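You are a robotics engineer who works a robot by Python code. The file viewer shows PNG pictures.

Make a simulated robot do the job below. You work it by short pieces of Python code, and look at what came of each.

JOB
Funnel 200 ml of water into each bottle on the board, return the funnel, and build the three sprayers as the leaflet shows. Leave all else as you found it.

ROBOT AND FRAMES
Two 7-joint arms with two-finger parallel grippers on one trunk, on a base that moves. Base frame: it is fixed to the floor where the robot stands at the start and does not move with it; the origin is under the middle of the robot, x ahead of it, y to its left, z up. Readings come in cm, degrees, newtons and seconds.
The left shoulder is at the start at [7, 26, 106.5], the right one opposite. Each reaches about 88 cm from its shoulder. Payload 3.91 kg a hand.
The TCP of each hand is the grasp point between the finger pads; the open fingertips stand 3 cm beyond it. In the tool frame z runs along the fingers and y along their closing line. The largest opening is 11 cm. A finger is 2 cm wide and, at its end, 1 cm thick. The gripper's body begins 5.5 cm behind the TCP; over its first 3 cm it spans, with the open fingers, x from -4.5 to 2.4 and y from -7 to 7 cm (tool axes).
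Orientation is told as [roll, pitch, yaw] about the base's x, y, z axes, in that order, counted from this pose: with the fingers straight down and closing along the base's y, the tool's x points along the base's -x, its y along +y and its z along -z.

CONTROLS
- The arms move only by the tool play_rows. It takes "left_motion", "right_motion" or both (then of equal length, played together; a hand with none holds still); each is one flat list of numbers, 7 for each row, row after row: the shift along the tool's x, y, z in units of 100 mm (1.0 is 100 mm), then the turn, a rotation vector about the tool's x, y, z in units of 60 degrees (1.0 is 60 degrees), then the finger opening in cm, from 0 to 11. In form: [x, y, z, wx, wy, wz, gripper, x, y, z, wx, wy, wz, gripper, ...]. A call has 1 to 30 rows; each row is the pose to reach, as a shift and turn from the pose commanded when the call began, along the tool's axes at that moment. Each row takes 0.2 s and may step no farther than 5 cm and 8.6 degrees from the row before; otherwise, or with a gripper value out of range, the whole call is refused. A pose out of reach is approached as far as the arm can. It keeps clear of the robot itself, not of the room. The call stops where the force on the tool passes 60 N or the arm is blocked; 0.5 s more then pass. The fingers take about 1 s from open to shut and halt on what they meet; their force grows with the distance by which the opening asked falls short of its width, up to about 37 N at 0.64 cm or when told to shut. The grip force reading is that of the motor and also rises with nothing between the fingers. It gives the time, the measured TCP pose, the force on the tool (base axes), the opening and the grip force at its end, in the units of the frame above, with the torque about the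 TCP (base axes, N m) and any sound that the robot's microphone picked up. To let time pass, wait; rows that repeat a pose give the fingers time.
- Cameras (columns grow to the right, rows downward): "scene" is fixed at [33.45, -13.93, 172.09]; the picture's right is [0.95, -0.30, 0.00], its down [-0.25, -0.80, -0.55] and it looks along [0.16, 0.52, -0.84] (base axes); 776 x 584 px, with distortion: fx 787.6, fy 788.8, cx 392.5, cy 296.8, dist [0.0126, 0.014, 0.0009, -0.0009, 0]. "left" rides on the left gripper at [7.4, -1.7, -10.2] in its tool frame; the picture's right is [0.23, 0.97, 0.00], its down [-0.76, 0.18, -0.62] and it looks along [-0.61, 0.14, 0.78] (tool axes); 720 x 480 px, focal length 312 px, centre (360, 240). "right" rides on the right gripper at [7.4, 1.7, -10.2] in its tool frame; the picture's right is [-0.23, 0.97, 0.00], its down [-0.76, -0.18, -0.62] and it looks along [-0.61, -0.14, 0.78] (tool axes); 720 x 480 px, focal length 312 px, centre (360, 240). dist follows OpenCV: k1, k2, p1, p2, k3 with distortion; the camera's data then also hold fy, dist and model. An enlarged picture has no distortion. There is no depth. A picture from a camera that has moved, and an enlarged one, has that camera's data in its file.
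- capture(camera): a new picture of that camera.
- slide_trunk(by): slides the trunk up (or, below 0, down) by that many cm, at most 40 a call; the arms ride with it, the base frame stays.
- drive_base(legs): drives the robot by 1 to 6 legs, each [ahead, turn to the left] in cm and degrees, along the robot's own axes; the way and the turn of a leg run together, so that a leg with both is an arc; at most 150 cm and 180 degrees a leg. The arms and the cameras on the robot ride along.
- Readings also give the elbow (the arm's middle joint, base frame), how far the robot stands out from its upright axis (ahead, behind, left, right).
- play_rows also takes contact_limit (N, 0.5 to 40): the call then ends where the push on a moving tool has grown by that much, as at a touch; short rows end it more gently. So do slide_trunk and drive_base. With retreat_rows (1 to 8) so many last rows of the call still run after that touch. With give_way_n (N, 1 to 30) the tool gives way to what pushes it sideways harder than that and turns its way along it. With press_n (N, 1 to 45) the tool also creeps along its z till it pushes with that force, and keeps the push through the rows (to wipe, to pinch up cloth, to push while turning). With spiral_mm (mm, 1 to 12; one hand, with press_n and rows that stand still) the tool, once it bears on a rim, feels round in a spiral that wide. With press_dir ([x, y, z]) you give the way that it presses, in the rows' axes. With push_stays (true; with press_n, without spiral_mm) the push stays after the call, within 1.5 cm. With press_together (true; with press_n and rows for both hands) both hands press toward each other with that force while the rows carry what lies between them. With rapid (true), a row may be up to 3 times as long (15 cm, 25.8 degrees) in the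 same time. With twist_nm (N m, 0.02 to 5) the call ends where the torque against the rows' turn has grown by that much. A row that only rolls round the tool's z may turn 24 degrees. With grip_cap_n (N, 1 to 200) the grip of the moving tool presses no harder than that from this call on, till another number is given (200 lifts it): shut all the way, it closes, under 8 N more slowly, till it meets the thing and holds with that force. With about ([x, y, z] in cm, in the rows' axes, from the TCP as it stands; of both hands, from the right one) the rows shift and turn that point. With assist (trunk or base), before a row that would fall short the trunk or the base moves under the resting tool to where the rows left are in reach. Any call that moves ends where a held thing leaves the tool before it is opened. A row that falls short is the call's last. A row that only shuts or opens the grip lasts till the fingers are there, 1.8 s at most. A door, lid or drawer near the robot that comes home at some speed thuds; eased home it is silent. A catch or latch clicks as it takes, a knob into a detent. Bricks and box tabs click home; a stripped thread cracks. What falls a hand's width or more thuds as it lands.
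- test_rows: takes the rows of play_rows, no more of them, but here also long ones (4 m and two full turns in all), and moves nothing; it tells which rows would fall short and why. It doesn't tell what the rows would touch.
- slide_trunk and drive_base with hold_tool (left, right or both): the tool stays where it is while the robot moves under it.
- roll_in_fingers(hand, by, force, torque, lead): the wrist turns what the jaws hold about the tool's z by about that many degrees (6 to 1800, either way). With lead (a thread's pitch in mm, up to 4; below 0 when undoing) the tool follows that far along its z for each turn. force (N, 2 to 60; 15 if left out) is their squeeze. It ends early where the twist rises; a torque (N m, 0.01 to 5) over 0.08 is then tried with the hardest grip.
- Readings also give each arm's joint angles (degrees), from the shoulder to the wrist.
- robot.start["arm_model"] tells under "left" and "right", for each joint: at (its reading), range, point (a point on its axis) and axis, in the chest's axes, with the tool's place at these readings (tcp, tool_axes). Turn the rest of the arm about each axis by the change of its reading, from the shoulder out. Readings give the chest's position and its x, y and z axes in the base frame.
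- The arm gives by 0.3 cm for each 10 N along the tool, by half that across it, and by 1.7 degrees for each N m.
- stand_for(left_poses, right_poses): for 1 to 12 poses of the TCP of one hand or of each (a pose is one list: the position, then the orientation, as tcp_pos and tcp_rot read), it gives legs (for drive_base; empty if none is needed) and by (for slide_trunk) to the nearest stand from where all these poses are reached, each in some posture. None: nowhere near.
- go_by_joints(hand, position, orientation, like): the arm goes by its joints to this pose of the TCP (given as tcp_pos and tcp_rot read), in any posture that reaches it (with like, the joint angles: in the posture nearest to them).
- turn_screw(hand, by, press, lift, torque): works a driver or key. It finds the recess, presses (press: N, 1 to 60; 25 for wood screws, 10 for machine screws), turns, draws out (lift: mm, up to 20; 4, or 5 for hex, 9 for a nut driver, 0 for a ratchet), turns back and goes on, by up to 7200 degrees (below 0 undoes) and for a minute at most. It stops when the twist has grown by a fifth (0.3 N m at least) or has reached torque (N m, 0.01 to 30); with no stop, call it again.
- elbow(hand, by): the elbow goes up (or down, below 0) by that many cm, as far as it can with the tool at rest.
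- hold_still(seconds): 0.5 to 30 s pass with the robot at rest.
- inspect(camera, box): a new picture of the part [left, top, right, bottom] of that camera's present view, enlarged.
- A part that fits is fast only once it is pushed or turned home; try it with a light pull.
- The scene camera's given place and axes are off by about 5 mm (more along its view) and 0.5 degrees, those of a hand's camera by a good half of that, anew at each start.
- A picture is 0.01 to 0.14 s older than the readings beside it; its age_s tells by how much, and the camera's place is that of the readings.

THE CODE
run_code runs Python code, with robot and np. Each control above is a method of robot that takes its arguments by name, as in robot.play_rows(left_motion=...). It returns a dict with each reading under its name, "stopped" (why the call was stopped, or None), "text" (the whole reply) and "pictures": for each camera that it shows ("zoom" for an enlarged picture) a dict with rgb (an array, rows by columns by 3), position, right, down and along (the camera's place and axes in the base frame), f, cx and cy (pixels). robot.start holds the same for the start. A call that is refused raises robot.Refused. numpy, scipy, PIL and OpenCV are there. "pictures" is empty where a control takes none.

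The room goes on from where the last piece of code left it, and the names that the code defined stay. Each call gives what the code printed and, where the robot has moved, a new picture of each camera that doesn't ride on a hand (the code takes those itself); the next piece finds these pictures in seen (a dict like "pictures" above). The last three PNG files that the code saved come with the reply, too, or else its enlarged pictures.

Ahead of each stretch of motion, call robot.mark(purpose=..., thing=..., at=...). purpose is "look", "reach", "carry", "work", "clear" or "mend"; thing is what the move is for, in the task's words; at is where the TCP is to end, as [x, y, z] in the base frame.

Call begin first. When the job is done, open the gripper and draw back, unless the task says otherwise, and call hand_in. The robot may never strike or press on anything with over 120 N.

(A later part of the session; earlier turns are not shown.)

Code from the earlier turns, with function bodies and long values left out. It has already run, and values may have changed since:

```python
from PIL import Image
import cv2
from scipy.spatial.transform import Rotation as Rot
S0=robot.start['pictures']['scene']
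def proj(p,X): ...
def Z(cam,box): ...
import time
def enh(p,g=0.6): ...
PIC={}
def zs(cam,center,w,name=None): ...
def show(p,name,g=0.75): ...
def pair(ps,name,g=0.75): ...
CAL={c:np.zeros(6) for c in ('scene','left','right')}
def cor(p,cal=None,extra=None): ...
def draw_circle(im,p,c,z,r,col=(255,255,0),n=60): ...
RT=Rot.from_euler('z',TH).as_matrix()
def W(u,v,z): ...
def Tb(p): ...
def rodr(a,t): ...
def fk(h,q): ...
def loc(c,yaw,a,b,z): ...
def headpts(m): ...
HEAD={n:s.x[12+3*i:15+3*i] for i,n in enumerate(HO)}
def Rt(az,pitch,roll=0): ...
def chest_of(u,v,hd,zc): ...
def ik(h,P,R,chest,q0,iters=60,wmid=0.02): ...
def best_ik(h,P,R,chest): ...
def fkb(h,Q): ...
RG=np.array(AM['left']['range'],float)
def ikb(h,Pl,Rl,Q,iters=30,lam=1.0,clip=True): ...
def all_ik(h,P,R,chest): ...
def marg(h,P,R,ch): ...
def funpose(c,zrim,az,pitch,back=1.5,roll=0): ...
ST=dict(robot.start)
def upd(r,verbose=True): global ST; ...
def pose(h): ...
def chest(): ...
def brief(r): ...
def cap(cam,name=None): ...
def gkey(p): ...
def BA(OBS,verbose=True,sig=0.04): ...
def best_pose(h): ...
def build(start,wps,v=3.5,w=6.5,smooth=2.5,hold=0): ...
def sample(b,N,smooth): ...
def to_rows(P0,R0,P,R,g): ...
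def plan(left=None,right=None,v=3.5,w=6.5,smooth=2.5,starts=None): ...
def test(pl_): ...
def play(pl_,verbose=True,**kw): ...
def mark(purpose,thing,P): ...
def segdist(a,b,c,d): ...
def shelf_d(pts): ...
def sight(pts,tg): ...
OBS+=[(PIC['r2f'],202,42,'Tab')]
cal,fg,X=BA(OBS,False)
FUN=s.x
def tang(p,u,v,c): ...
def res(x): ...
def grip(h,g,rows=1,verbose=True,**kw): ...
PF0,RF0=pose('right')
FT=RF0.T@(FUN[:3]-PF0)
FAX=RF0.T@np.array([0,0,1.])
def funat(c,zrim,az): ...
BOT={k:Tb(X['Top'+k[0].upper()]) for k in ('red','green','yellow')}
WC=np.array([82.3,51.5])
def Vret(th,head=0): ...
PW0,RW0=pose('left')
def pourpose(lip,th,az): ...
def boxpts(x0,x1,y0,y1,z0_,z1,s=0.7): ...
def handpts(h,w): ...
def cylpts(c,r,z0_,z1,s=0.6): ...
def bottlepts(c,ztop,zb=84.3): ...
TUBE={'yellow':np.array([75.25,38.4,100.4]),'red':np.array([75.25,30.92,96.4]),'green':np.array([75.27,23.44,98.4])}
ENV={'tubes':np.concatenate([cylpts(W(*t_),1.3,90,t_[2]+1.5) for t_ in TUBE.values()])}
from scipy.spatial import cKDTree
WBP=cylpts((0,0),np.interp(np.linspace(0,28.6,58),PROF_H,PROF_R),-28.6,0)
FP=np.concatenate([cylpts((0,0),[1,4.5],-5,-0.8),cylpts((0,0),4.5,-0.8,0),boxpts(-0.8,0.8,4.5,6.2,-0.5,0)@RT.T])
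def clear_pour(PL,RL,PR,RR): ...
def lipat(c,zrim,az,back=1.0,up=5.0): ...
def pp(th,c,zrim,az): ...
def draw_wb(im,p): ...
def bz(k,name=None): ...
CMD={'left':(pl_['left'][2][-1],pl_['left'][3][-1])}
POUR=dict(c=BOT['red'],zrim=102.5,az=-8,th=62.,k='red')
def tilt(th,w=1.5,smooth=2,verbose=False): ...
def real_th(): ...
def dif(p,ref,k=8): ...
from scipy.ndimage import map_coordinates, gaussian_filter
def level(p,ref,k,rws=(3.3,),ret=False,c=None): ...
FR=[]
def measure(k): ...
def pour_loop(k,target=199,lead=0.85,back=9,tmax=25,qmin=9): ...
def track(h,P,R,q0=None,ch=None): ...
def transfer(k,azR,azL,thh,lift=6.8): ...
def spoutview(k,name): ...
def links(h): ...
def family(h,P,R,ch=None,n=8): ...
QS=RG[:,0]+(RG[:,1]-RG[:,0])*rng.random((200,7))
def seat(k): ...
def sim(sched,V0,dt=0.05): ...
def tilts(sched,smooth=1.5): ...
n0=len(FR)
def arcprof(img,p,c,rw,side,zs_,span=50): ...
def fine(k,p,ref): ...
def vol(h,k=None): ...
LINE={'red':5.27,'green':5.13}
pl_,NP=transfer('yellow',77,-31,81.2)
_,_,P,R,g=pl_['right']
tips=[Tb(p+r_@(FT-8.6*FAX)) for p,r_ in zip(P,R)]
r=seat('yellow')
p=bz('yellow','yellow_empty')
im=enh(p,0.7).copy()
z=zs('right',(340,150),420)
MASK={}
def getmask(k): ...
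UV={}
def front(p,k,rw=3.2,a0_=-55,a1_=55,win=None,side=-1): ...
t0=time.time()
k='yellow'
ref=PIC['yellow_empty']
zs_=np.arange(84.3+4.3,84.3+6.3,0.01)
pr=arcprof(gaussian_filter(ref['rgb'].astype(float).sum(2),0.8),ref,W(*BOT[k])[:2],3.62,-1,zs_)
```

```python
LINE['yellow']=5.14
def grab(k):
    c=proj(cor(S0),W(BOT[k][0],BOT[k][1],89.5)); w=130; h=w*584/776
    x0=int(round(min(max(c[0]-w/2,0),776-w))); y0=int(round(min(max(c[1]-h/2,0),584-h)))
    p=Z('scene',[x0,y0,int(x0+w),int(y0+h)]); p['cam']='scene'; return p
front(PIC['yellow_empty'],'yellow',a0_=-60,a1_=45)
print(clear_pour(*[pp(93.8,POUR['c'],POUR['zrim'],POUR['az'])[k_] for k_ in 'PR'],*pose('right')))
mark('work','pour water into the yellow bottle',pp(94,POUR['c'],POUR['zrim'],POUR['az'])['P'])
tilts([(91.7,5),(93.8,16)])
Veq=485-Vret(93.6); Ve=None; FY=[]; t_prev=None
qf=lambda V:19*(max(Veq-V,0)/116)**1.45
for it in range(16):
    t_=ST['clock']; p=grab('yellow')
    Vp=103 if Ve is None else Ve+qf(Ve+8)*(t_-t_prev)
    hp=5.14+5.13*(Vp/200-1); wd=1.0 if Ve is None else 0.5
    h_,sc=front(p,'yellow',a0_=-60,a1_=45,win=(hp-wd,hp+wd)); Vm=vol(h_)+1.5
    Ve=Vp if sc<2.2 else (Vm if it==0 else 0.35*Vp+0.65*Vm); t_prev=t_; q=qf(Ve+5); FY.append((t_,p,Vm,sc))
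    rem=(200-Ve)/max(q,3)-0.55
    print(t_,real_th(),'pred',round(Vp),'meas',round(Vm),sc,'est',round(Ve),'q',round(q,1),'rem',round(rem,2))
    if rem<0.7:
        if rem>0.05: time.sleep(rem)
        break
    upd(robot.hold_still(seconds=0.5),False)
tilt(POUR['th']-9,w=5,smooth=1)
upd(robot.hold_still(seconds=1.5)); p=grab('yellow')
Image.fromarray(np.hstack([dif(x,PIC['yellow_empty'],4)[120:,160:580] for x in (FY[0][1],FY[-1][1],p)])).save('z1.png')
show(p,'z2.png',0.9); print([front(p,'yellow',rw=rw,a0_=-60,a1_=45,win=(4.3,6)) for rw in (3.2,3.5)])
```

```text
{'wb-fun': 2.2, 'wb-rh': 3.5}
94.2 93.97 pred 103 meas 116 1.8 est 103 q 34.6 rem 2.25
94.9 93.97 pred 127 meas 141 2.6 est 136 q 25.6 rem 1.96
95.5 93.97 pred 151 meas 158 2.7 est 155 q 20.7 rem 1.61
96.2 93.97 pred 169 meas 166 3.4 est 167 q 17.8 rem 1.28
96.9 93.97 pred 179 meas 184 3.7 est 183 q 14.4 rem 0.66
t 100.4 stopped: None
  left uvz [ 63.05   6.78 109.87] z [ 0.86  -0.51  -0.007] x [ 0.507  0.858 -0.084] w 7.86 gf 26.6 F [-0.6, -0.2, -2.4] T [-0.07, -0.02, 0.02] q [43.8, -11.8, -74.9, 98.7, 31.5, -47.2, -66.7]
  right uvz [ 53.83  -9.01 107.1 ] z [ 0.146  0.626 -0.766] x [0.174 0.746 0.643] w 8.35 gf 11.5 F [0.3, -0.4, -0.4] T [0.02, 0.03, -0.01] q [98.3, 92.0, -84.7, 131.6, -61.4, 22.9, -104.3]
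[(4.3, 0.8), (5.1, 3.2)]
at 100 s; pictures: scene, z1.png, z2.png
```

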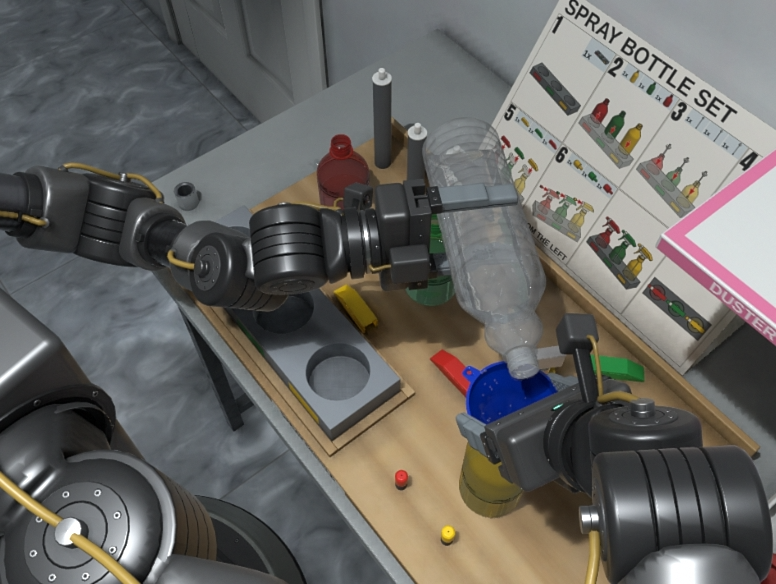

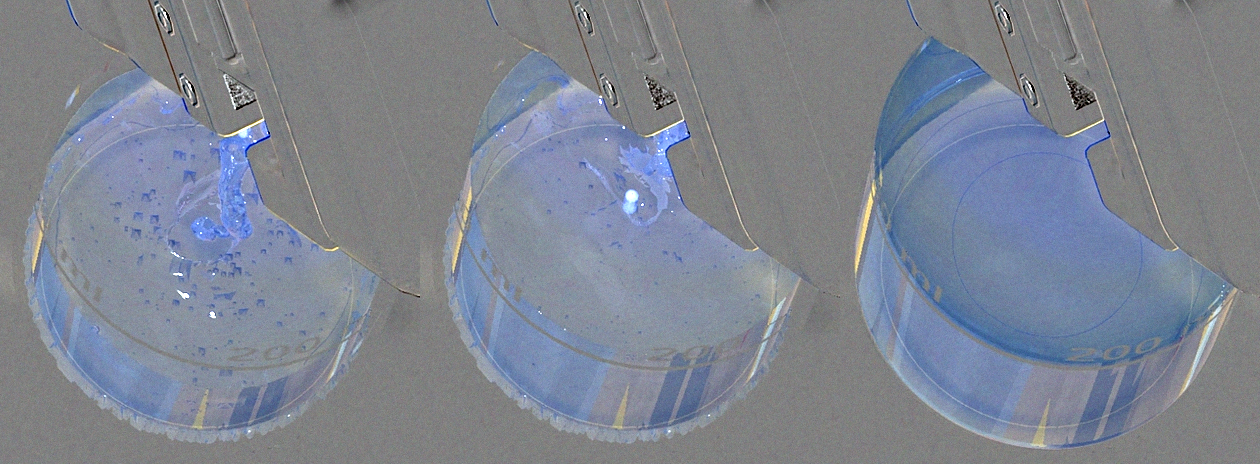

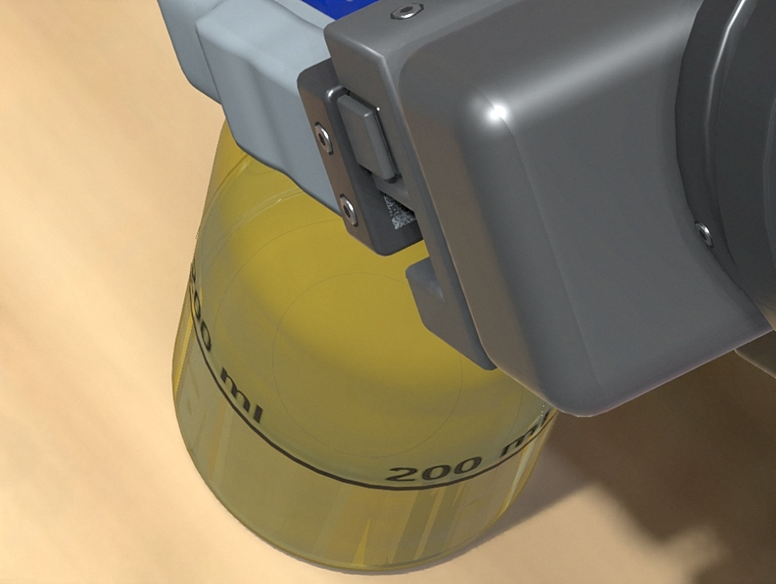

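```python
def tcppose(uvz,th,az):
    _,R=pourpose((0,0,0),th,az); return dict(P=W(*uvz),R=R)
wps=[tcppose((64,11,114),68,-29),tcppose((65,22,118),40,-24),tcppose((68,40,118),10,-15),tcppose((76,52,113),0,-10),dict(P=PW0+[0,0,8],R=RW0),dict(P=PW0+[0,0,0.8],v=2)]
pl_=plan(left=wps,v=3.6,w=6,smooth=3,starts=CMD)
_,_,P,R,g=pl_['left']; print([clear_pour(P[i],R[i],*pose('right')) for i in range(0,len(P),2)])
o=track('left',P,R); print([(x[0].round(0).tolist(),Tb(x[2][3]).round(0).tolist(),round(x[1],1)) for x in o[::3]+o[-1:]])
r=test(pl_)
```

```text
[{'wb-fun': 2.7, 'wb-rh': 3.7}, {'wb-rh': 3.8}, {}, {}, {}, {}, {}, {'wb-tubes': 3.7}, {}, {}, {}, {}, {}, {}]
[([44.0, -11.0, -74.0, 100.0, 31.0, -47.0, -66.0], [37.0, 42.0, 97.0], np.float64(0.0)), ([42.0, -10.0, -66.0, 105.0, 26.0, -52.0, -56.0], [37.0, 43.0, 96.0], np.float64(0.0)), ([39.0, -8.0, -54.0, 112.0, 18.0, -57.0, -41.0], [36.0, 45.0, 95.0], np.float64(0.0)), ([36.0, -5.0, -39.0, 118.0, 1.0, -60.0, -17.0], [35.0, 47.0, 94.0], np.float64(0.0)), ([36.0, 1.0, -22.0, 120.0, -23.0, -58.0, 16.0], [34.0, 51.0, 93.0], np.float64(0.0)), ([36.0, 6.0, -12.0, 113.0, -30.0, -49.0, 31.0], [33.0, 56.0, 94.0], np.float64(0.0)), ([36.0, 8.0, -8.0, 97.0, -25.0, -36.0, 27.0], [33.0, 57.0, 94.0], np.float64(0.0)), ([36.0, 5.0, -11.0, 80.0, -16.0, -21.0, 16.0], [33.0, 55.0, 94.0], np.float64(0.0)), ([34.0, 4.0, -12.0, 71.0, -14.0, -11.0, 13.0], [33.0, 54.0, 93.0], np.float64(0.0)), ([34.0, 4.0, -12.0, 69.0, -13.0, -9.0, 12.0], [32.0, 54.0, 93.0], np.float64(0.0))]
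27 rows: every row is in reach
at 102 s; pictures: scene
```

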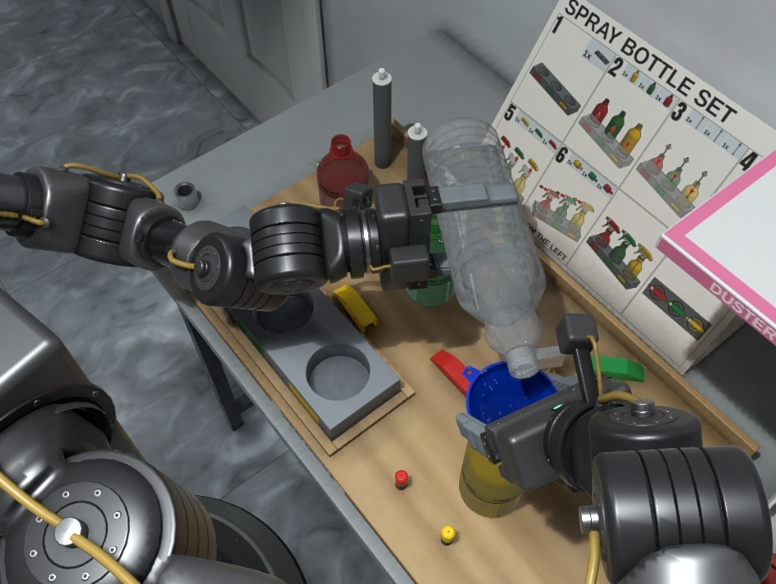

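```python
mark('carry','water bottle',PW0)
r=play(pl_)
if not r['stopped']:
    pl_=plan(left=[dict(P=PW0+[0,0,-0.3],R=RW0,v=0.35)],smooth=1)
    r=play(pl_,contact_limit=4.5)
print((links('left')@RT).round(1).tolist())
show(cap('left'),'z1.png',1.0)
```

```text
t 107.8 stopped: None
  left uvz [82.   51.53 95.81] z [ 0.99  -0.143 -0.002] x [-0.001  0.005 -1.   ] w 7.85 gf 26.6 F [-0.6, -0.4, -2.4] T [0.03, 0.06, -0.01] q [33.9, 4.6, -13.6, 69.4, -11.8, -9.4, 13.2]
  right uvz [ 53.83  -8.98 107.11] z [ 0.145  0.625 -0.767] x [0.174 0.747 0.641] w 8.35 gf 11.1 F [-0.5, 0.1, -0.3] T [0.01, -0.04, 0.01] q [98.3, 92.0, -84.6, 131.6, -61.5, 23.0, -104.3]
   left joints allow a turn about the tool's z of: [280.0, -110.0]
  err left [-0.02 -0.06  0.09] [ 0.25 -0.02 -0.  ]
t 109.7 stopped: stopped in row 5 (left hand): the force on the tool changed by as much as was asked; the commanded pose now lies on the row's line, as far along as the tool got
  left uvz [81.94 51.52 94.8 ] z [ 0.99  -0.143  0.002] x [ 0.002  0.005 -1.   ] w 7.85 gf 26.6 F [-0.2, -1.0, -2.4] T [0.01, 0.01, -0.01] q [33.6, 4.6, -13.6, 68.2, -11.6, -7.8, 12.8]
  right uvz [ 53.8   -8.98 107.11] z [ 0.145  0.625 -0.767] x [0.174 0.747 0.641] w 8.35 gf 10.9 F [0.6, -0.4, 0.8] T [0.04, -0.02, 0.03] q [98.3, 92.0, -84.6, 131.6, -61.5, 23.0, -104.3]
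   left joints allow a turn about the tool's z of: [280.0, -110.0] / stopped in row 5 (left hand): the force on the tool changed by as much as was asked; the commanded pose now lies on the row's line, as far along as the tool got
  err left [-0.08 -0.07  0.18] [ 0.23 -0.22 -0.  ]
[[11.3, 39.8, 122.4], [9.7, 46.9, 122.4], [15.6, 49.1, 113.0], [32.1, 54.3, 92.6], [55.4, 55.5, 93.7], [63.0, 54.2, 94.8], [68.4, 53.5, 94.8]]
at 110 s; pictures: scene, z1.png
```

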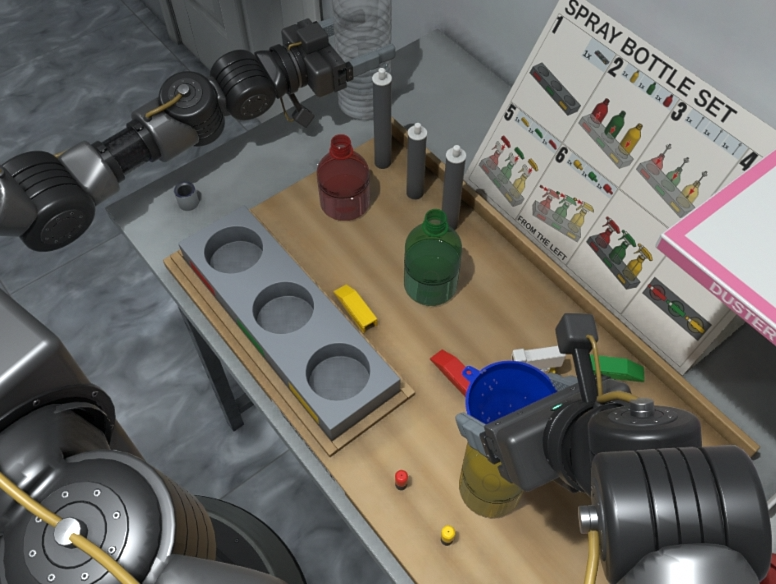

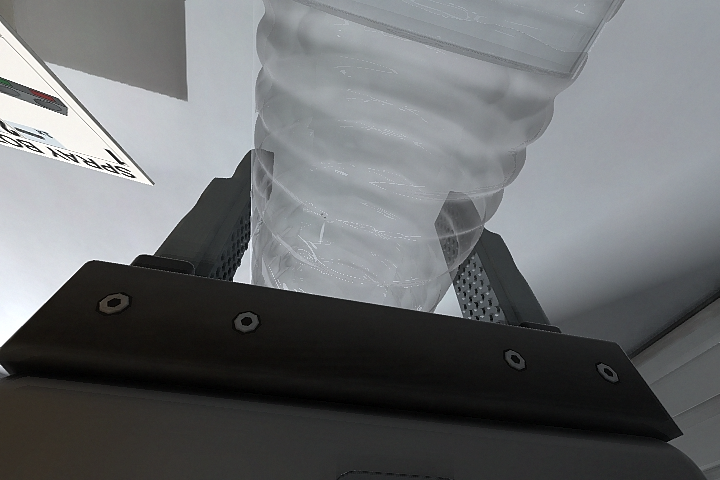

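```python
mark('clear','water bottle',W(58,67,108))
r=grip('left',11,verbose=False)
PL,RL=pose('left'); PR,RR=pose('right')
Ps,Rs=PF0+[0,0,5.2],RF0
pl_=plan(left=[dict(P=PL-9*RL[:,2]+[0,0,1.5],v=2.5),dict(P=W(64,60,104),R=Rt(-25,10)),dict(P=W(58,67,108),R=Rt(-48,18)),dict(n=8)],
         right=[dict(P=PR+[0,0,5],v=1.3),dict(P=W(52,6,113),R=funat((0,0),0,74)[1]),dict(P=W(49.3,40,104),R=Rs),dict(P=Ps+[0,0,3.5]),dict(P=Ps,v=2)],smooth=3)
for h in ('left','right'):
    o=track(h,pl_[h][2],pl_[h][3]); print(h,[(x[0].round(0).tolist(),Tb(x[2][3]).round(0).tolist(),round(x[1],1)) for x in o[::6]+o[-1:]])
_,_,P,R,g=pl_['right']; print(np.round([Tb(p+r_@(FT-8.6*FAX)) for p,r_ in zip(P,R)],1).tolist())
r=test(pl_)
```

```text
left [([33.0, 5.0, -13.0, 69.0, -12.0, -8.0, 13.0], [32.0, 54.0, 93.0], np.float64(0.0)), ([21.0, 15.0, -9.0, 97.0, -22.0, -20.0, 25.0], [23.0, 59.0, 89.0], np.float64(0.0)), ([30.0, 43.0, -2.0, 102.0, -61.0, -0.0, 57.0], [20.0, 75.0, 100.0], np.float64(0.0)), ([39.0, 51.0, -6.0, 91.0, -73.0, 18.0, 51.0], [21.0, 79.0, 106.0], np.float64(0.0)), ([39.0, 51.0, -6.0, 91.0, -73.0, 18.0, 51.0], [21.0, 79.0, 106.0], np.float64(0.0)), ([39.0, 51.0, -6.0, 91.0, -73.0, 18.0, 51.0], [21.0, 79.0, 106.0], np.float64(0.0))]
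right [([99.0, 92.0, -84.0, 132.0, -62.0, 23.0, -104.0], [31.0, -41.0, 123.0], np.float64(0.0)), ([104.0, 84.0, -78.0, 138.0, -64.0, 24.0, -87.0], [35.0, -39.0, 125.0], np.float64(0.0)), ([103.0, 46.0, -81.0, 146.0, -64.0, -8.0, -45.0], [54.0, -22.0, 129.0], np.float64(0.0)), ([99.0, 8.0, -90.0, 126.0, -68.0, -28.0, -29.0], [58.0, 2.0, 128.0], np.float64(0.0)), ([90.0, -12.0, -96.0, 94.0, -58.0, -32.0, -44.0], [54.0, 15.0, 122.0], np.float64(0.0)), ([88.0, -12.0, -97.0, 93.0, -57.0, -33.0, -45.0], [54.0, 15.0, 121.0], np.float64(0.0))]
[[53.8, -8.2, 98.0], [53.8, -8.2, 98.6], [53.8, -8.2, 99.7], [53.8, -8.2, 100.9], [53.8, -7.6, 102.0], [53.6, -5.9, 102.7], [53.3, -3.1, 103.1], [52.9, 0.3, 103.3], [52.6, 3.6, 103.4], [52.3, 6.9, 103.3], [52.0, 10.2, 102.7], [51.7, 13.5, 101.9], [51.5, 16.8, 101.0], [51.2, 20.0, 100.2], [51.0, 23.3, 99.3], [50.7, 26.5, 98.5], [50.5, 29.8, 97.6], [50.2, 33.1, 96.7], [50.0, 36.3, 95.9], [49.8, 39.6, 94.9], [49.6, 42.8, 93.9], [49.5, 46.0, 92.9], [49.4, 48.8, 91.7], [49.3, 50.6, 90.2], [49.3, 51.4, 88.8], [49.3, 51.4, 87.8], [49.3, 51.4, 87.5]]
27 rows: right hand would fall short: row 11, 12, 13 (row 11: joint 3, 4 at its end (1 is at the shoulder); short by 2.2 cm and 1.0 degrees; the last pose is in reach with the trunk moved by -5.0 cm; with assist the robot looks for a place from which the rows are in reach)
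at 112 s; pictures: scene
```

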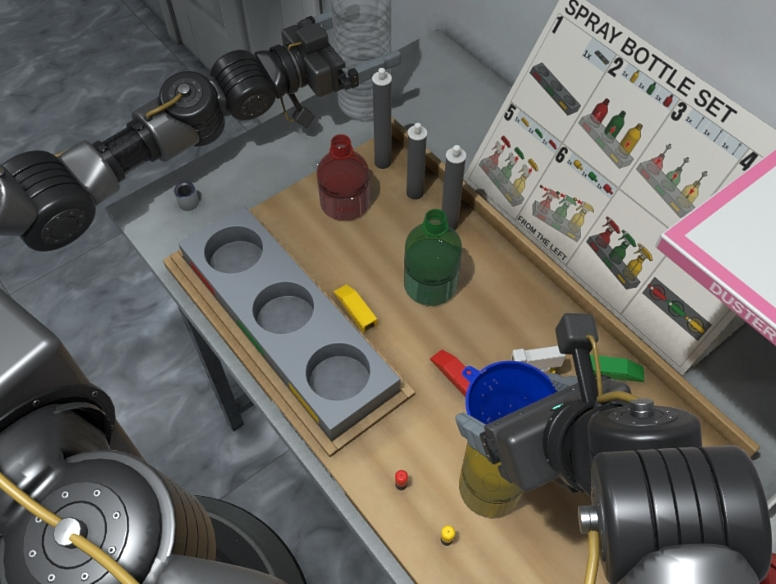

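```python
pl_=plan(left=[dict(P=PL-9*RL[:,2]+[0,0,1.5],v=2.5),dict(P=W(64,60,104),R=Rt(-25,10)),dict(P=W(58,67,108),R=Rt(-48,18)),dict(n=8)],
         right=[dict(P=PR+[0,0,5],v=1.3),dict(P=W(56.5,4,112),R=funat((0,0),0,76)[1]),dict(P=W(56,19,109),R=funat((0,0),0,72)[1]),dict(P=W(50.5,41,104),R=Rs),dict(P=Ps+[0,0,3.5]),dict(P=Ps,v=2)],smooth=3)
o=track('right',pl_['right'][2],pl_['right'][3]); print([(x[0].round(0).tolist(),Tb(x[2][3]).round(0).tolist(),round(shelf_d(x[2]),1)) for x in o[6:22:2]])
r=test(pl_)
if 'short' not in r['text']:
    mark('carry','funnel',Ps)
    r=play(pl_)
    show(cap('left','L7'),'z1.png',1.0); show(cap('right','R7'),'z2.png')
```

```text
[([103.0, 83.0, -79.0, 134.0, -64.0, 23.0, -90.0], [36.0, -39.0, 125.0], np.float64(13.7)), ([102.0, 72.0, -80.0, 135.0, -61.0, 15.0, -79.0], [43.0, -35.0, 126.0], np.float64(12.9)), ([101.0, 60.0, -81.0, 136.0, -60.0, 5.0, -69.0], [48.0, -30.0, 127.0], np.float64(15.2)), ([99.0, 48.0, -83.0, 136.0, -61.0, -5.0, -60.0], [53.0, -23.0, 127.0], np.float64(14.1)), ([99.0, 35.0, -85.0, 133.0, -62.0, -14.0, -51.0], [57.0, -16.0, 128.0], np.float64(11.1)), ([98.0, 22.0, -87.0, 129.0, -64.0, -21.0, -42.0], [59.0, -7.0, 128.0], np.float64(9.8)), ([98.0, 10.0, -90.0, 122.0, -65.0, -26.0, -36.0], [58.0, 1.0, 127.0], np.float64(13.3)), ([96.0, -0.0, -91.0, 112.0, -65.0, -29.0, -35.0], [57.0, 7.0, 126.0], np.float64(19.1))]
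27 rows: every row is in reach
t 117.8 stopped: None
  left uvz [ 58.06  66.97 108.1 ] z [ 0.634 -0.709 -0.311] x [-0.207  0.232 -0.951] w 10.98 gf 0.1 F [0.7, -0.1, -1.0] T [0.0, 0.01, -0.01] q [39.8, 53.3, -10.3, 91.4, -69.5, 19.7, 52.0]
  right uvz [48.97 50.65 96.92] z [ 0.27   0.583 -0.766] x [0.32  0.696 0.643] w 8.35 gf 11.6 F [-0.3, 0.8, -0.4] T [0.01, 0.02, 0.0] q [88.1, -12.3, -96.9, 93.3, -56.2, -32.8, -45.8]
   left joints allow a turn about the tool's z of: [240.0, -120.0] / right joints allow a turn about the tool's z of: [240.0, -140.0]
  err left [ 0.06 -0.03  0.1 ] [ 0.07  0.07 -0.2 ]
  err right [0.08 0.   0.09] [ 0.06 -0.11  0.14]
at 118 s; pictures: scene, z1.png, z2.png
```

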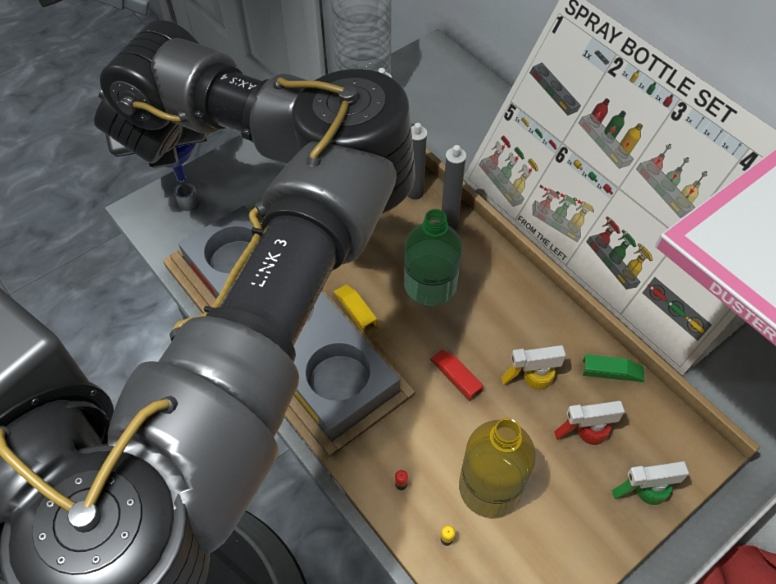

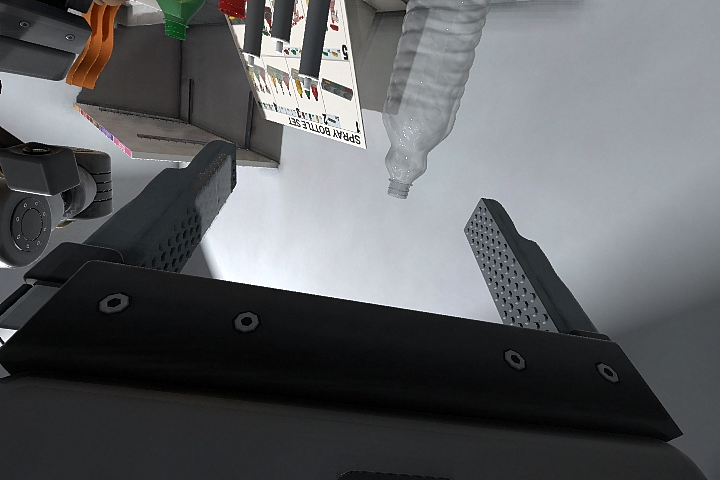

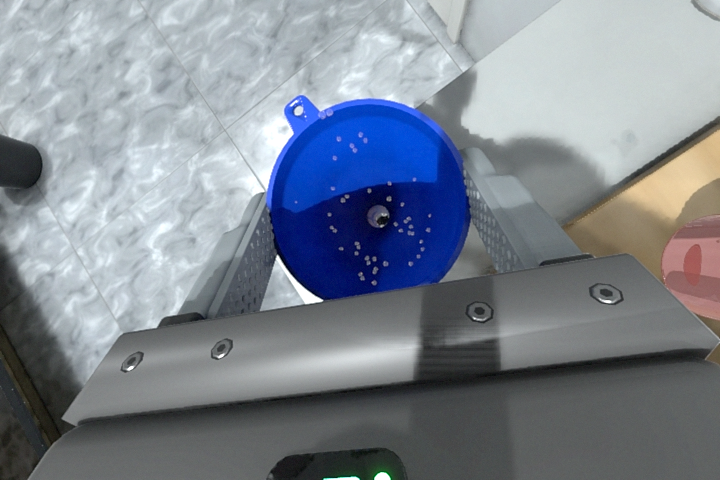

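```python
z=zs('left',(275,90),100,'l7s'); Image.fromarray(enh(z,1.0)[::-1,::-1]).resize((1440,960),Image.BICUBIC).save('z1.png')
z=zs('scene',(184,180),60); show(z,'z2.png',0.6)
p=grab('yellow'); show(p,'z3.png',0.9)
```

```text
at 118 s; pictures: z1.png, z2.png, z3.png
```

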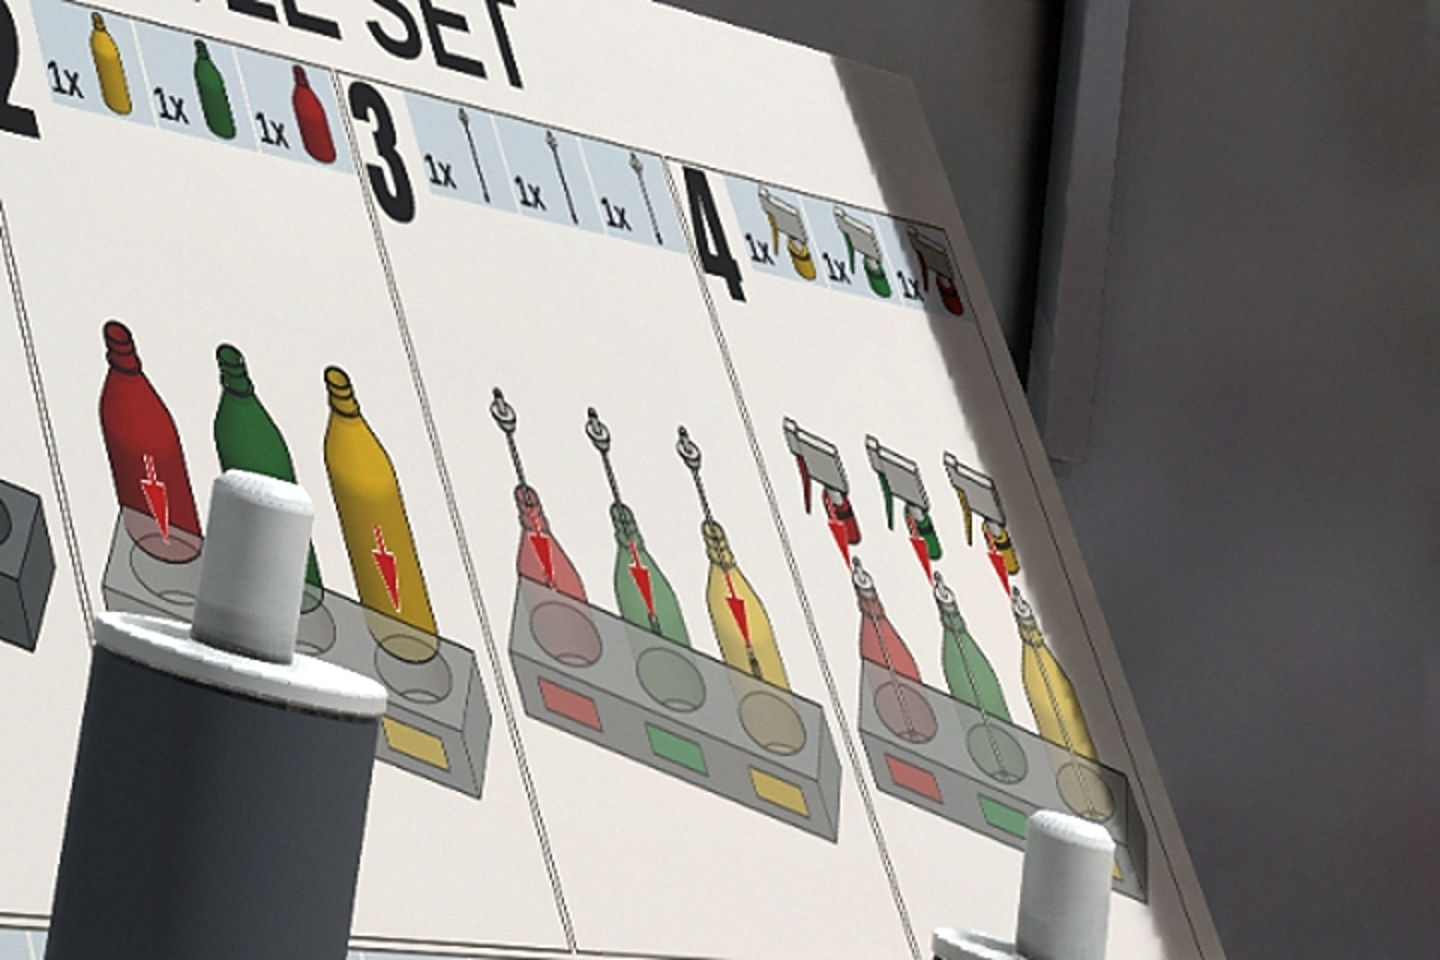

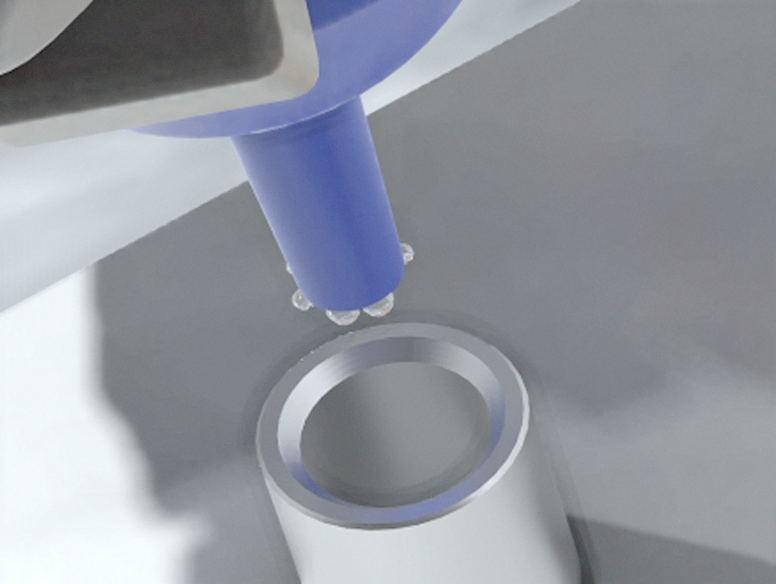

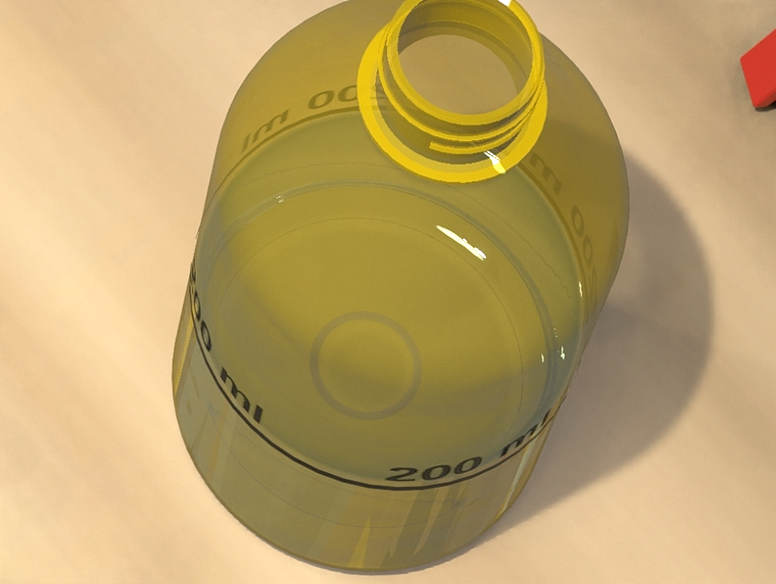

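```python
pl_=plan(right=[dict(P=PF0+[0,0,1.2],R=RF0,v=1.6),dict(P=PF0+[0,0,0.0],v=0.5)],smooth=2)
r=play(pl_)
mark('clear','funnel',PF0-7*RF0[:,2])
r=grip('right',11,verbose=True)
show(cap('right','R8'),'z2.png')
```

```text
t 119.7 stopped: None
  left uvz [ 58.06  66.97 108.1 ] z [ 0.634 -0.709 -0.311] x [-0.207  0.232 -0.951] w 10.98 gf 0.1 F [0.1, -0.2, 0.8] T [-0.07, 0.02, 0.01] q [39.8, 53.3, -10.3, 91.4, -69.5, 19.7, 52.0]
  right uvz [49.11 50.78 91.6 ] z [ 0.273  0.58  -0.767] x [0.327 0.694 0.641] w 8.35 gf 11.3 F [-0.5, 0.1, -0.6] T [0.03, 0.01, 0.01] q [82.7, -12.3, -101.7, 90.4, -49.6, -36.1, -51.2]
   right joints allow a turn about the tool's z of: [180.0, -140.0]
  err right [ 0.22  0.14 -0.03] [ 0.   0.  -0.3]
t 120.5 stopped: None
  left uvz [ 58.07  66.96 108.1 ] z [ 0.634 -0.709 -0.311] x [-0.207  0.232 -0.951] w 10.98 gf 0.1 F [0.2, -0.6, 0.7] T [0.0, 0.0, 0.01] q [39.8, 53.3, -10.3, 91.4, -69.5, 19.7, 52.0]
  right uvz [49.   50.66 91.54] z [ 0.273  0.58  -0.767] x [0.327 0.694 0.641] w 11.0 gf 0.2 F [-0.1, -0.2, 0.5] T [-0.01, 0.0, 0.01] q [82.6, -12.2, -101.7, 90.6, -49.7, -36.2, -51.1]
   right joints allow a turn about the tool's z of: [180.0, -140.0]
at 121 s; pictures: scene, z2.png
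```

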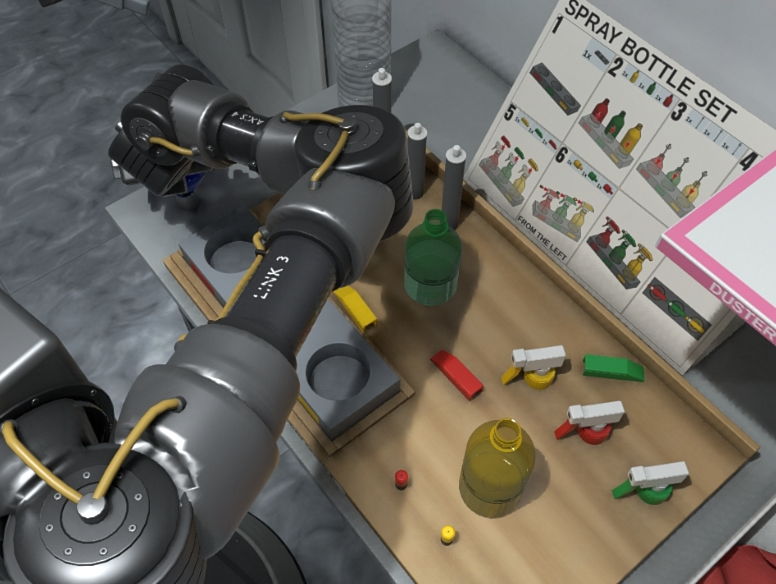

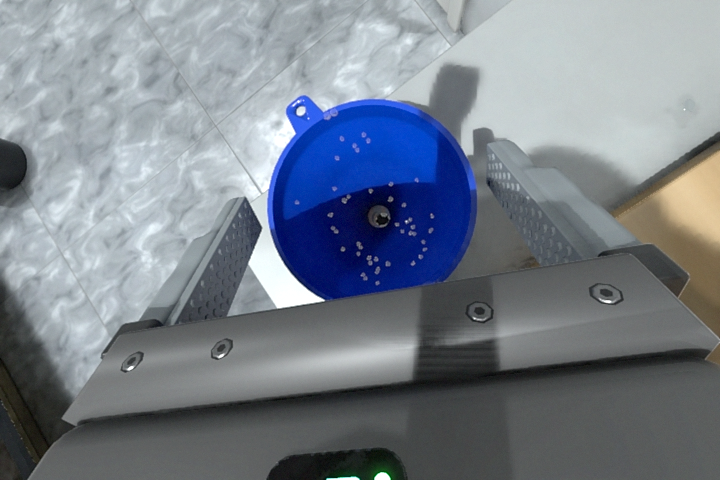

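```python
QS=QS[:60]
HOLE={'red':np.array([48.3,36.05]),'green':np.array([48.3,24.48]),'yellow':np.array([48.3,12.9])}
print({n:Tb(X[n]).round(2) for n in ('Hlf','Hlb','Hrb','Hrf')})
ch=chest()
def scan(h,pts_,azs,pitches,roll,ch=ch):
    for pt in pitches:
        print('  ',h,'pitch',pt,[(az,[int(marg(h,W(*p),Rt(az,pt,roll),ch)) for p in pts_]) for az in azs])
print('red'); scan('left',[(66.3,35.7,98),(66.3,35.7,104),(48.3,36,104),(48.3,36,98.4)],(-60,-30,0),(90,72),0)
print('tubes'); scan('left',[(75.2,38.4,103.5),(75.2,38.4,120),(48.3,13,122),(48.3,13,104),(75.2,23.4,116),(48.3,36,114)],(-50,-25,0),(90,72,60),0)
print('yellow/green'); scan('right',[(54,-8.3,102),(48.3,13,107),(66.8,17.3,100),(48.3,24.5,105)],(10,40,70),(90,72),180)
```

```text
{'Hlf': array([43.16, 41.38, 87.99]), 'Hlb': array([53.52, 41.4 , 88.  ]), 'Hrb': array([53.5 ,  7.42, 87.99]), 'Hrf': array([43.15,  7.43, 87.98])}
red
   left pitch 90 [(-60, [17, 17, 25, 25]), (-30, [17, 16, 16, 16]), (0, [13, 11, 0, 0])]
   left pitch 72 [(-60, [31, 31, 16, 17]), (-30, [28, 24, 10, 12]), (0, [11, 11, 10, 10])]
tubes
   left pitch 90 [(-50, [6, 0, 1, 0, -9, 26]), (-25, [6, 0, 1, 0, -9, 12]), (0, [6, 3, 1, 0, -9, -1])]
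   left pitch 72 [(-50, [23, 15, 13, 8, 0, 17]), (-25, [22, 16, 3, -1, 0, 5]), (0, [19, 13, 4, -1, -2, 7])]
   left pitch 60 [(-50, [33, 29, 18, 12, 13, 10]), (-25, [32, 27, 0, 0, 11, 1]), (0, [21, 21, 3, -2, 3, 7])]
yellow/green
   right pitch 90 [(10, [9, 7, 16, 23]), (40, [9, 7, 15, 23]), (70, [9, 7, 15, 16])]
   right pitch 72 [(10, [0, -2, 22, 13]), (40, [3, 0, 19, 10]), (70, [8, -1, 23, 11])]
at 121 s; pictures: none, as the robot has not moved
```

```python
ENV['funnel']=FP+FUN[:3]; ENV['water']=WBP+W(*WC,82.8+28.6)
ENV['holder']=boxpts(43.15,53.5,7.4,41.4,84.3,88.0)@RT.T
ENV['shelf']=boxpts(66.5,95,-50,-8.6,120.3,122.2,1.0)@RT.T
ENV['rail']=boxpts(78.8,80.3,-26,43.3,84.3,87.3)@RT.T
HEADP=np.concatenate([cylpts((0,0),1.75,0,2.1,.4),cylpts((0,0),0.8,2.1,3.7,.4),boxpts(-2.14,2.5,-.72,.72,3.68,6.33,.4),boxpts(2.5,3.87,-.77,.77,5.05,6.58,.4),
      np.concatenate([boxpts(a-.3,a+.3,-.55,.55,z,z+.1,.4) for a,z in zip(np.linspace(3.2,5.0,10),np.linspace(5,0.3,10))])])
def place(Pl,c,yaw_base,z): return Pl@Rot.from_euler('z',yaw_base,degrees=True).as_matrix().T+np.array([c[0],c[1],z])
for k in HEAD: ENV['head_'+k]=place(HEADP,HEAD[k],HEAD[k][2],84.25)
del ENV['tubes']
for k in TUBE: ENV['tube_'+k]=np.concatenate([cylpts(W(*TUBE[k]),1.3,85,TUBE[k][2]),cylpts(W(*TUBE[k]),.43,TUBE[k][2],TUBE[k][2]+1.5,.3)])
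def armpts(pts):
    out=[]
    for i,r_ in ((2,6.0),(3,5.0),(4,5.2)):
        for f in np.linspace(0,1,6): out.append((pts[i]+(pts[i+1]-pts[i])*f,r_))
    return out
def check(pl_,skip=(),lim=2.5,held=None,step=1):
    """least clearances along a plan: hands, guessed arm links and held things against the room"""
    trees={k:cKDTree(v) for k,v in ENV.items() if k not in skip}; res={}; tr={}
    def put(key,d,i):
        if d<res.get(key,(lim,))[0]: res[key]=(round(float(d),1),i)
    HP={}
    for h,(P0,R0_,P,R,g) in pl_.items():
        tr[h]=track(h,P,R); HP[h]={}
        for i in list(range(0,len(P),step))+[len(P)-1]:
            hp=handpts(h,max(g[i],(held or {}).get(h+'_w',0)))@R[i].T+P[i]; HP[h][i]=hp
            ap=armpts(tr[h][i][2]); A=np.array([a for a,_ in ap]); rr=np.array([a for _,a in ap])
            for k,t_ in trees.items():
                put(h[0]+'h-'+k,t_.query(hp)[0].min(),i); put(h[0]+'arm-'+k,(t_.query(A)[0]-rr).min(),i)
                if held and h in held: put(h[0]+'held-'+k,t_.query(held[h]@R[i].T+P[i])[0].min(),i)
            T_=hp@RT; on=(T_[:,0]>39.5)&(T_[:,1]<59)
            if on.any(): put(h[0]+'h-table',T_[on,2].min()-84.25,i)
            T_=A@RT; put(h[0]+'arm-table',(np.hypot(np.maximum(39.5-T_[:,0],0),np.maximum(T_[:,2]-84.25,0))-rr).min(),i)
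    for h in pl_:
        o='left' if h=='right' else 'right'
        for i in HP[h]:
            if o in pl_: ho=HP[o][i]; ao=armpts(tr[o][i][2])
            else: Po,Ro=pose(o); ho=handpts(o,ST[o+'_width'])@Ro.T+Po; ao=armpts(links(o))
            t_=cKDTree(HP[h][i]); put('hand-hand',t_.query(ho)[0].min(),i); put(h[0]+'hand-arm',(t_.query(np.array([a for a,_ in ao]))[0]-np.array([a for _,a in ao])).min(),i)
    print('clear',res)
    for h in pl_:
        q=np.array([x[0] for x in tr[h]]); m=np.minimum(q-RG[:,0],RG[:,1]-q)
        print('  ',h,'margin',m.min(0).round(0),'end q',q[-1].round(0),'elbow',Tb(tr[h][-1][2][3]).round(0))
    return res
def neckpose(c,ztop,az,pitch,roll):
    R=Rt(az,pitch,roll); dz=1.75-0.8*np.sin(np.radians(pitch))-np.cos(np.radians(pitch))
    return W(c[0],c[1],ztop-dz)-2.2*R[:,2],R
PyG,RyG=neckpose(BOT['yellow'],BOT['yellow'][2],55,88,180); PrG,RrG=neckpose(BOT['red'],BOT['red'][2],-55,72,0)
PR,RR=pose('right')
pl_=plan(right=[dict(P=PR-6*RR[:,2]+[0,0,2.5],v=2.5),dict(P=W(53,30,106),R=Rt(62,65,180),g=9),dict(P=W(56,8,110),R=Rt(58,80,180),g=6),dict(P=PyG+[0,0,6],R=RyG,g=5.5),dict(P=PyG,v=1.6)],
         left=[dict(n=9),dict(P=W(62,48,110),R=Rt(-52,52),g=7),dict(P=PrG-5.5*RrG[:,2],R=RrG,g=5.5),dict(P=PrG,v=1.6)],smooth=3)
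check(pl_); r=test(pl_)
```

```text
clear {'lh-red': (1.3, 26), 'rh-funnel': (1.2, 0), 'rh-yellow': (1.3, 26)}
   left margin [83. 35. 71. 42. -3. 95. 83.] end q [ 84.  12. -76.  77. -83.  -8.  86.] elbow [ 45.  60. 119.]
   right margin [ 51.  11.  40.   9.  -3.  79. 111.] end q [ 113.   63. -107.  135.  -84.    9.  -61.] elbow [ 46. -32. 130.]
27 rows: every row is in reach
at 121 s; pictures: scene
```

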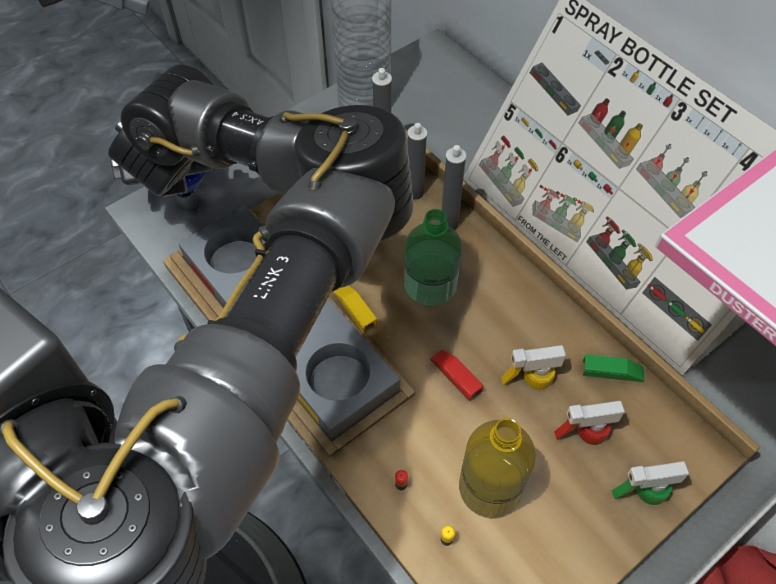

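```python
mark('reach','yellow and red bottles',PyG)
r=play(pl_)
show(zs('left',(350,190),360,'l9'),'z1.png'); show(zs('right',(370,190),360,'r9'),'z2.png')
for h in ('left','right'): print(h,(links(h)@RT).round(1).tolist())
```

```text
t 126.6 stopped: None
  left uvz [66.04 36.34 97.95] z [ 0.175 -0.251 -0.952] x [-0.549  0.778 -0.306] w 5.5 gf 0.0 F [-0.4, 0.0, 0.5] T [-0.02, 0.0, -0.01] q [94.3, 12.5, -96.1, 81.2, -67.6, 4.4, 92.8]
  right uvz [ 54.08  -8.29 101.87] z [ 0.022  0.025 -0.999] x [0.57  0.821 0.033] w 5.55 gf 0.0 F [0.8, 0.1, -0.2] T [0.01, 0.04, 0.0] q [127.7, 59.7, -127.4, 134.7, -72.8, 9.0, -62.0]
   left joints allow a turn about the tool's z of: [290.0, -80.0] / right joints allow a turn about the tool's z of: [230.0, -110.0]
  err left [ 0.1   0.08 -0.09] [0.11 0.19 0.17]
  err right [0.09 0.02 0.12] [-0.2  -0.11  0.19]
left [[11.3, 39.8, 122.3], [9.8, 46.9, 122.4], [20.0, 51.7, 123.2], [45.3, 60.1, 124.8], [60.9, 42.8, 123.3], [62.7, 41.1, 116.0], [63.7, 39.8, 110.7]]
right [[19.6, 3.2, 122.3], [21.1, -3.9, 122.3], [27.7, -12.5, 125.8], [45.5, -30.6, 133.8], [52.4, -8.9, 128.3], [53.8, -8.9, 120.7], [53.9, -8.7, 115.2]]
at 127 s; pictures: scene, z1.png, z2.png
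```

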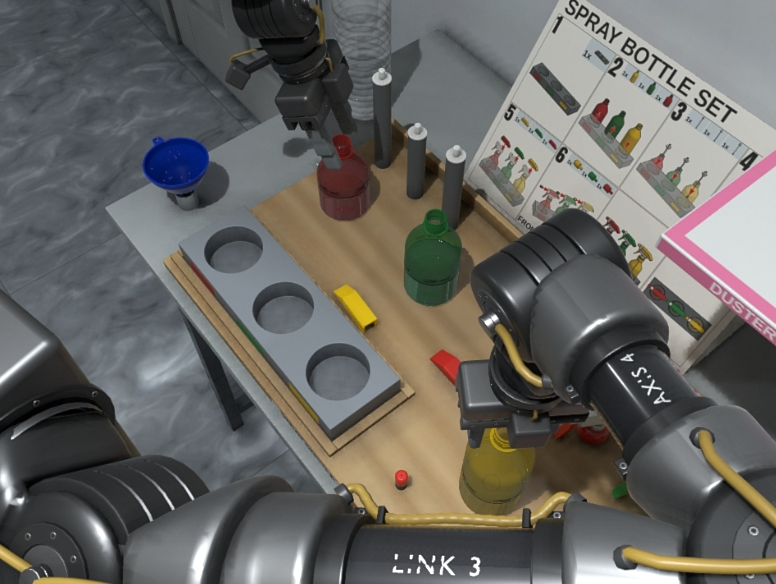

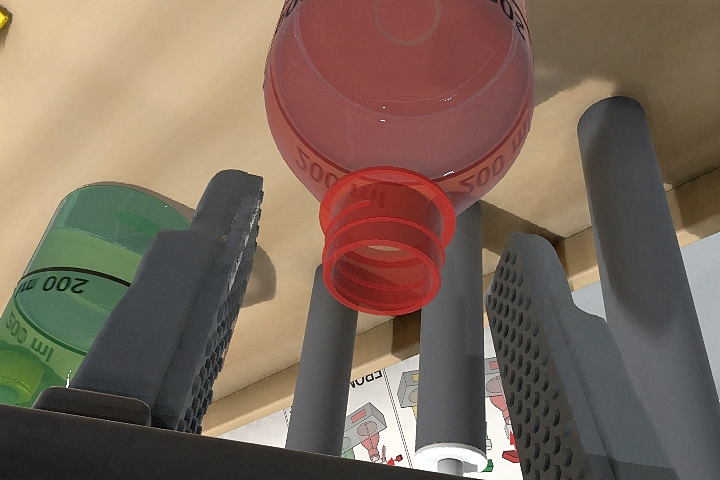

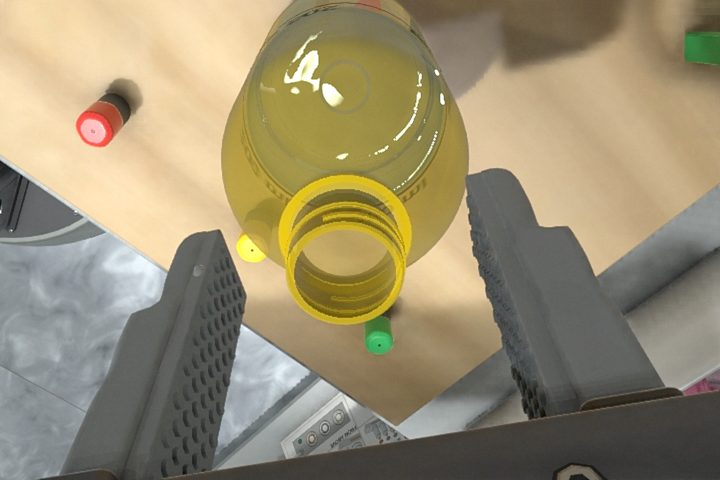

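```python
OBS+=[(PIC['l9'],382,278,'TopR'),(PIC['r9'],346,273,'TopY'),(PIC['r9'],93,129,'Nr'),(PIC['r9'],251,249,'Ny'),(PIC['r9'],379,345,'Ng')]
cal,fg,X=BA(OBS); CAL.update(cal)
for h,n in (('left','TopR'),('right','TopY')):
    P,R=pose(h); print(h,(R.T@(X[n]-P)).round(2))
```

```text
cost 50.0 76
scene [-0.06  0.08  0.   -0.51  0.24  0.06] [0.17 0.16 0.15 0.09 0.1  0.08]
left [-0.04 -0.04  0.64 -0.06  0.04 -0.19] [0.04 0.06 0.11 0.14 0.13 0.09]
right [-0.21  0.05  0.36 -0.04  0.03  0.03] [0.03 0.05 0.1  0.09 0.08 0.07]
fg [0.97 5.58 3.  ]
Blf [40.93 43.33 83.84] [0.06 0.09 0.19]
Frb [54.92  6.11 84.71] [0.06 0.06 0.14]
Frb_in [53.75  7.37 84.66] [0.08 0.1  0.19]
Hlb [53.63 41.46 87.78] [0.06 0.06 0.12]
Hlf [43.25 41.44 87.77] [0.06 0.07 0.12]
HoleG [ 65.03 -18.05  89.79] [0.08 0.08 0.13]
HoleR [65.04 -8.82 89.79] [0.08 0.07 0.13]
HoleY [65.03  0.4  89.79] [0.07 0.06 0.13]
Hrb [53.66  7.43 87.77] [0.06 0.05 0.12]
Hrf [43.28  7.42 87.76] [0.05 0.05 0.12]
Ng [ 46.46 -17.66  86.81] [0.06 0.07 0.12]
Nr [46.49 -1.64 86.81] [0.05 0.05 0.12]
Ny [46.49 -9.67 86.81] [0.06 0.06 0.12]
Shelf [ 68.16  -9.98 121.96] [0.09 0.08 0.13]
StubG [75.51 23.46 99.52] [0.08 0.07 0.13]
StubR [75.48 30.95 97.53] [0.08 0.08 0.14]
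Tab [49.41 56.63 90.66] [0.06 0.08 0.14]
TopG [66.98 17.39 98.3 ] [0.07 0.06 0.13]
TopR [66.47 35.8  96.42] [0.06 0.05 0.1 ]
TopY [ 54.24  -8.28 100.23] [0.06 0.06 0.11]
bad [('Hrf', 'right', np.float64(2.2)), ('Hlf', 'right', np.float64(2.1))]
left [-0.19  0.04  1.67]
right [0.05 0.12 1.64]
at 127 s; pictures: none, as the robot has not moved
```

```python
a=zs('left',(300,190),90,'l9a'); b=zs('left',(435,215),90,'l9b'); pair([a,b],'z1.png',0.6)
a=zs('right',(300,215),90,'r9a'); b=zs('right',(425,180),90,'r9b'); pair([a,b],'z2.png',0.6)
print(ST['left_width'],ST['right_width'])
```

```text
5.5 5.55
at 127 s; pictures: z1.png, z2.png
```

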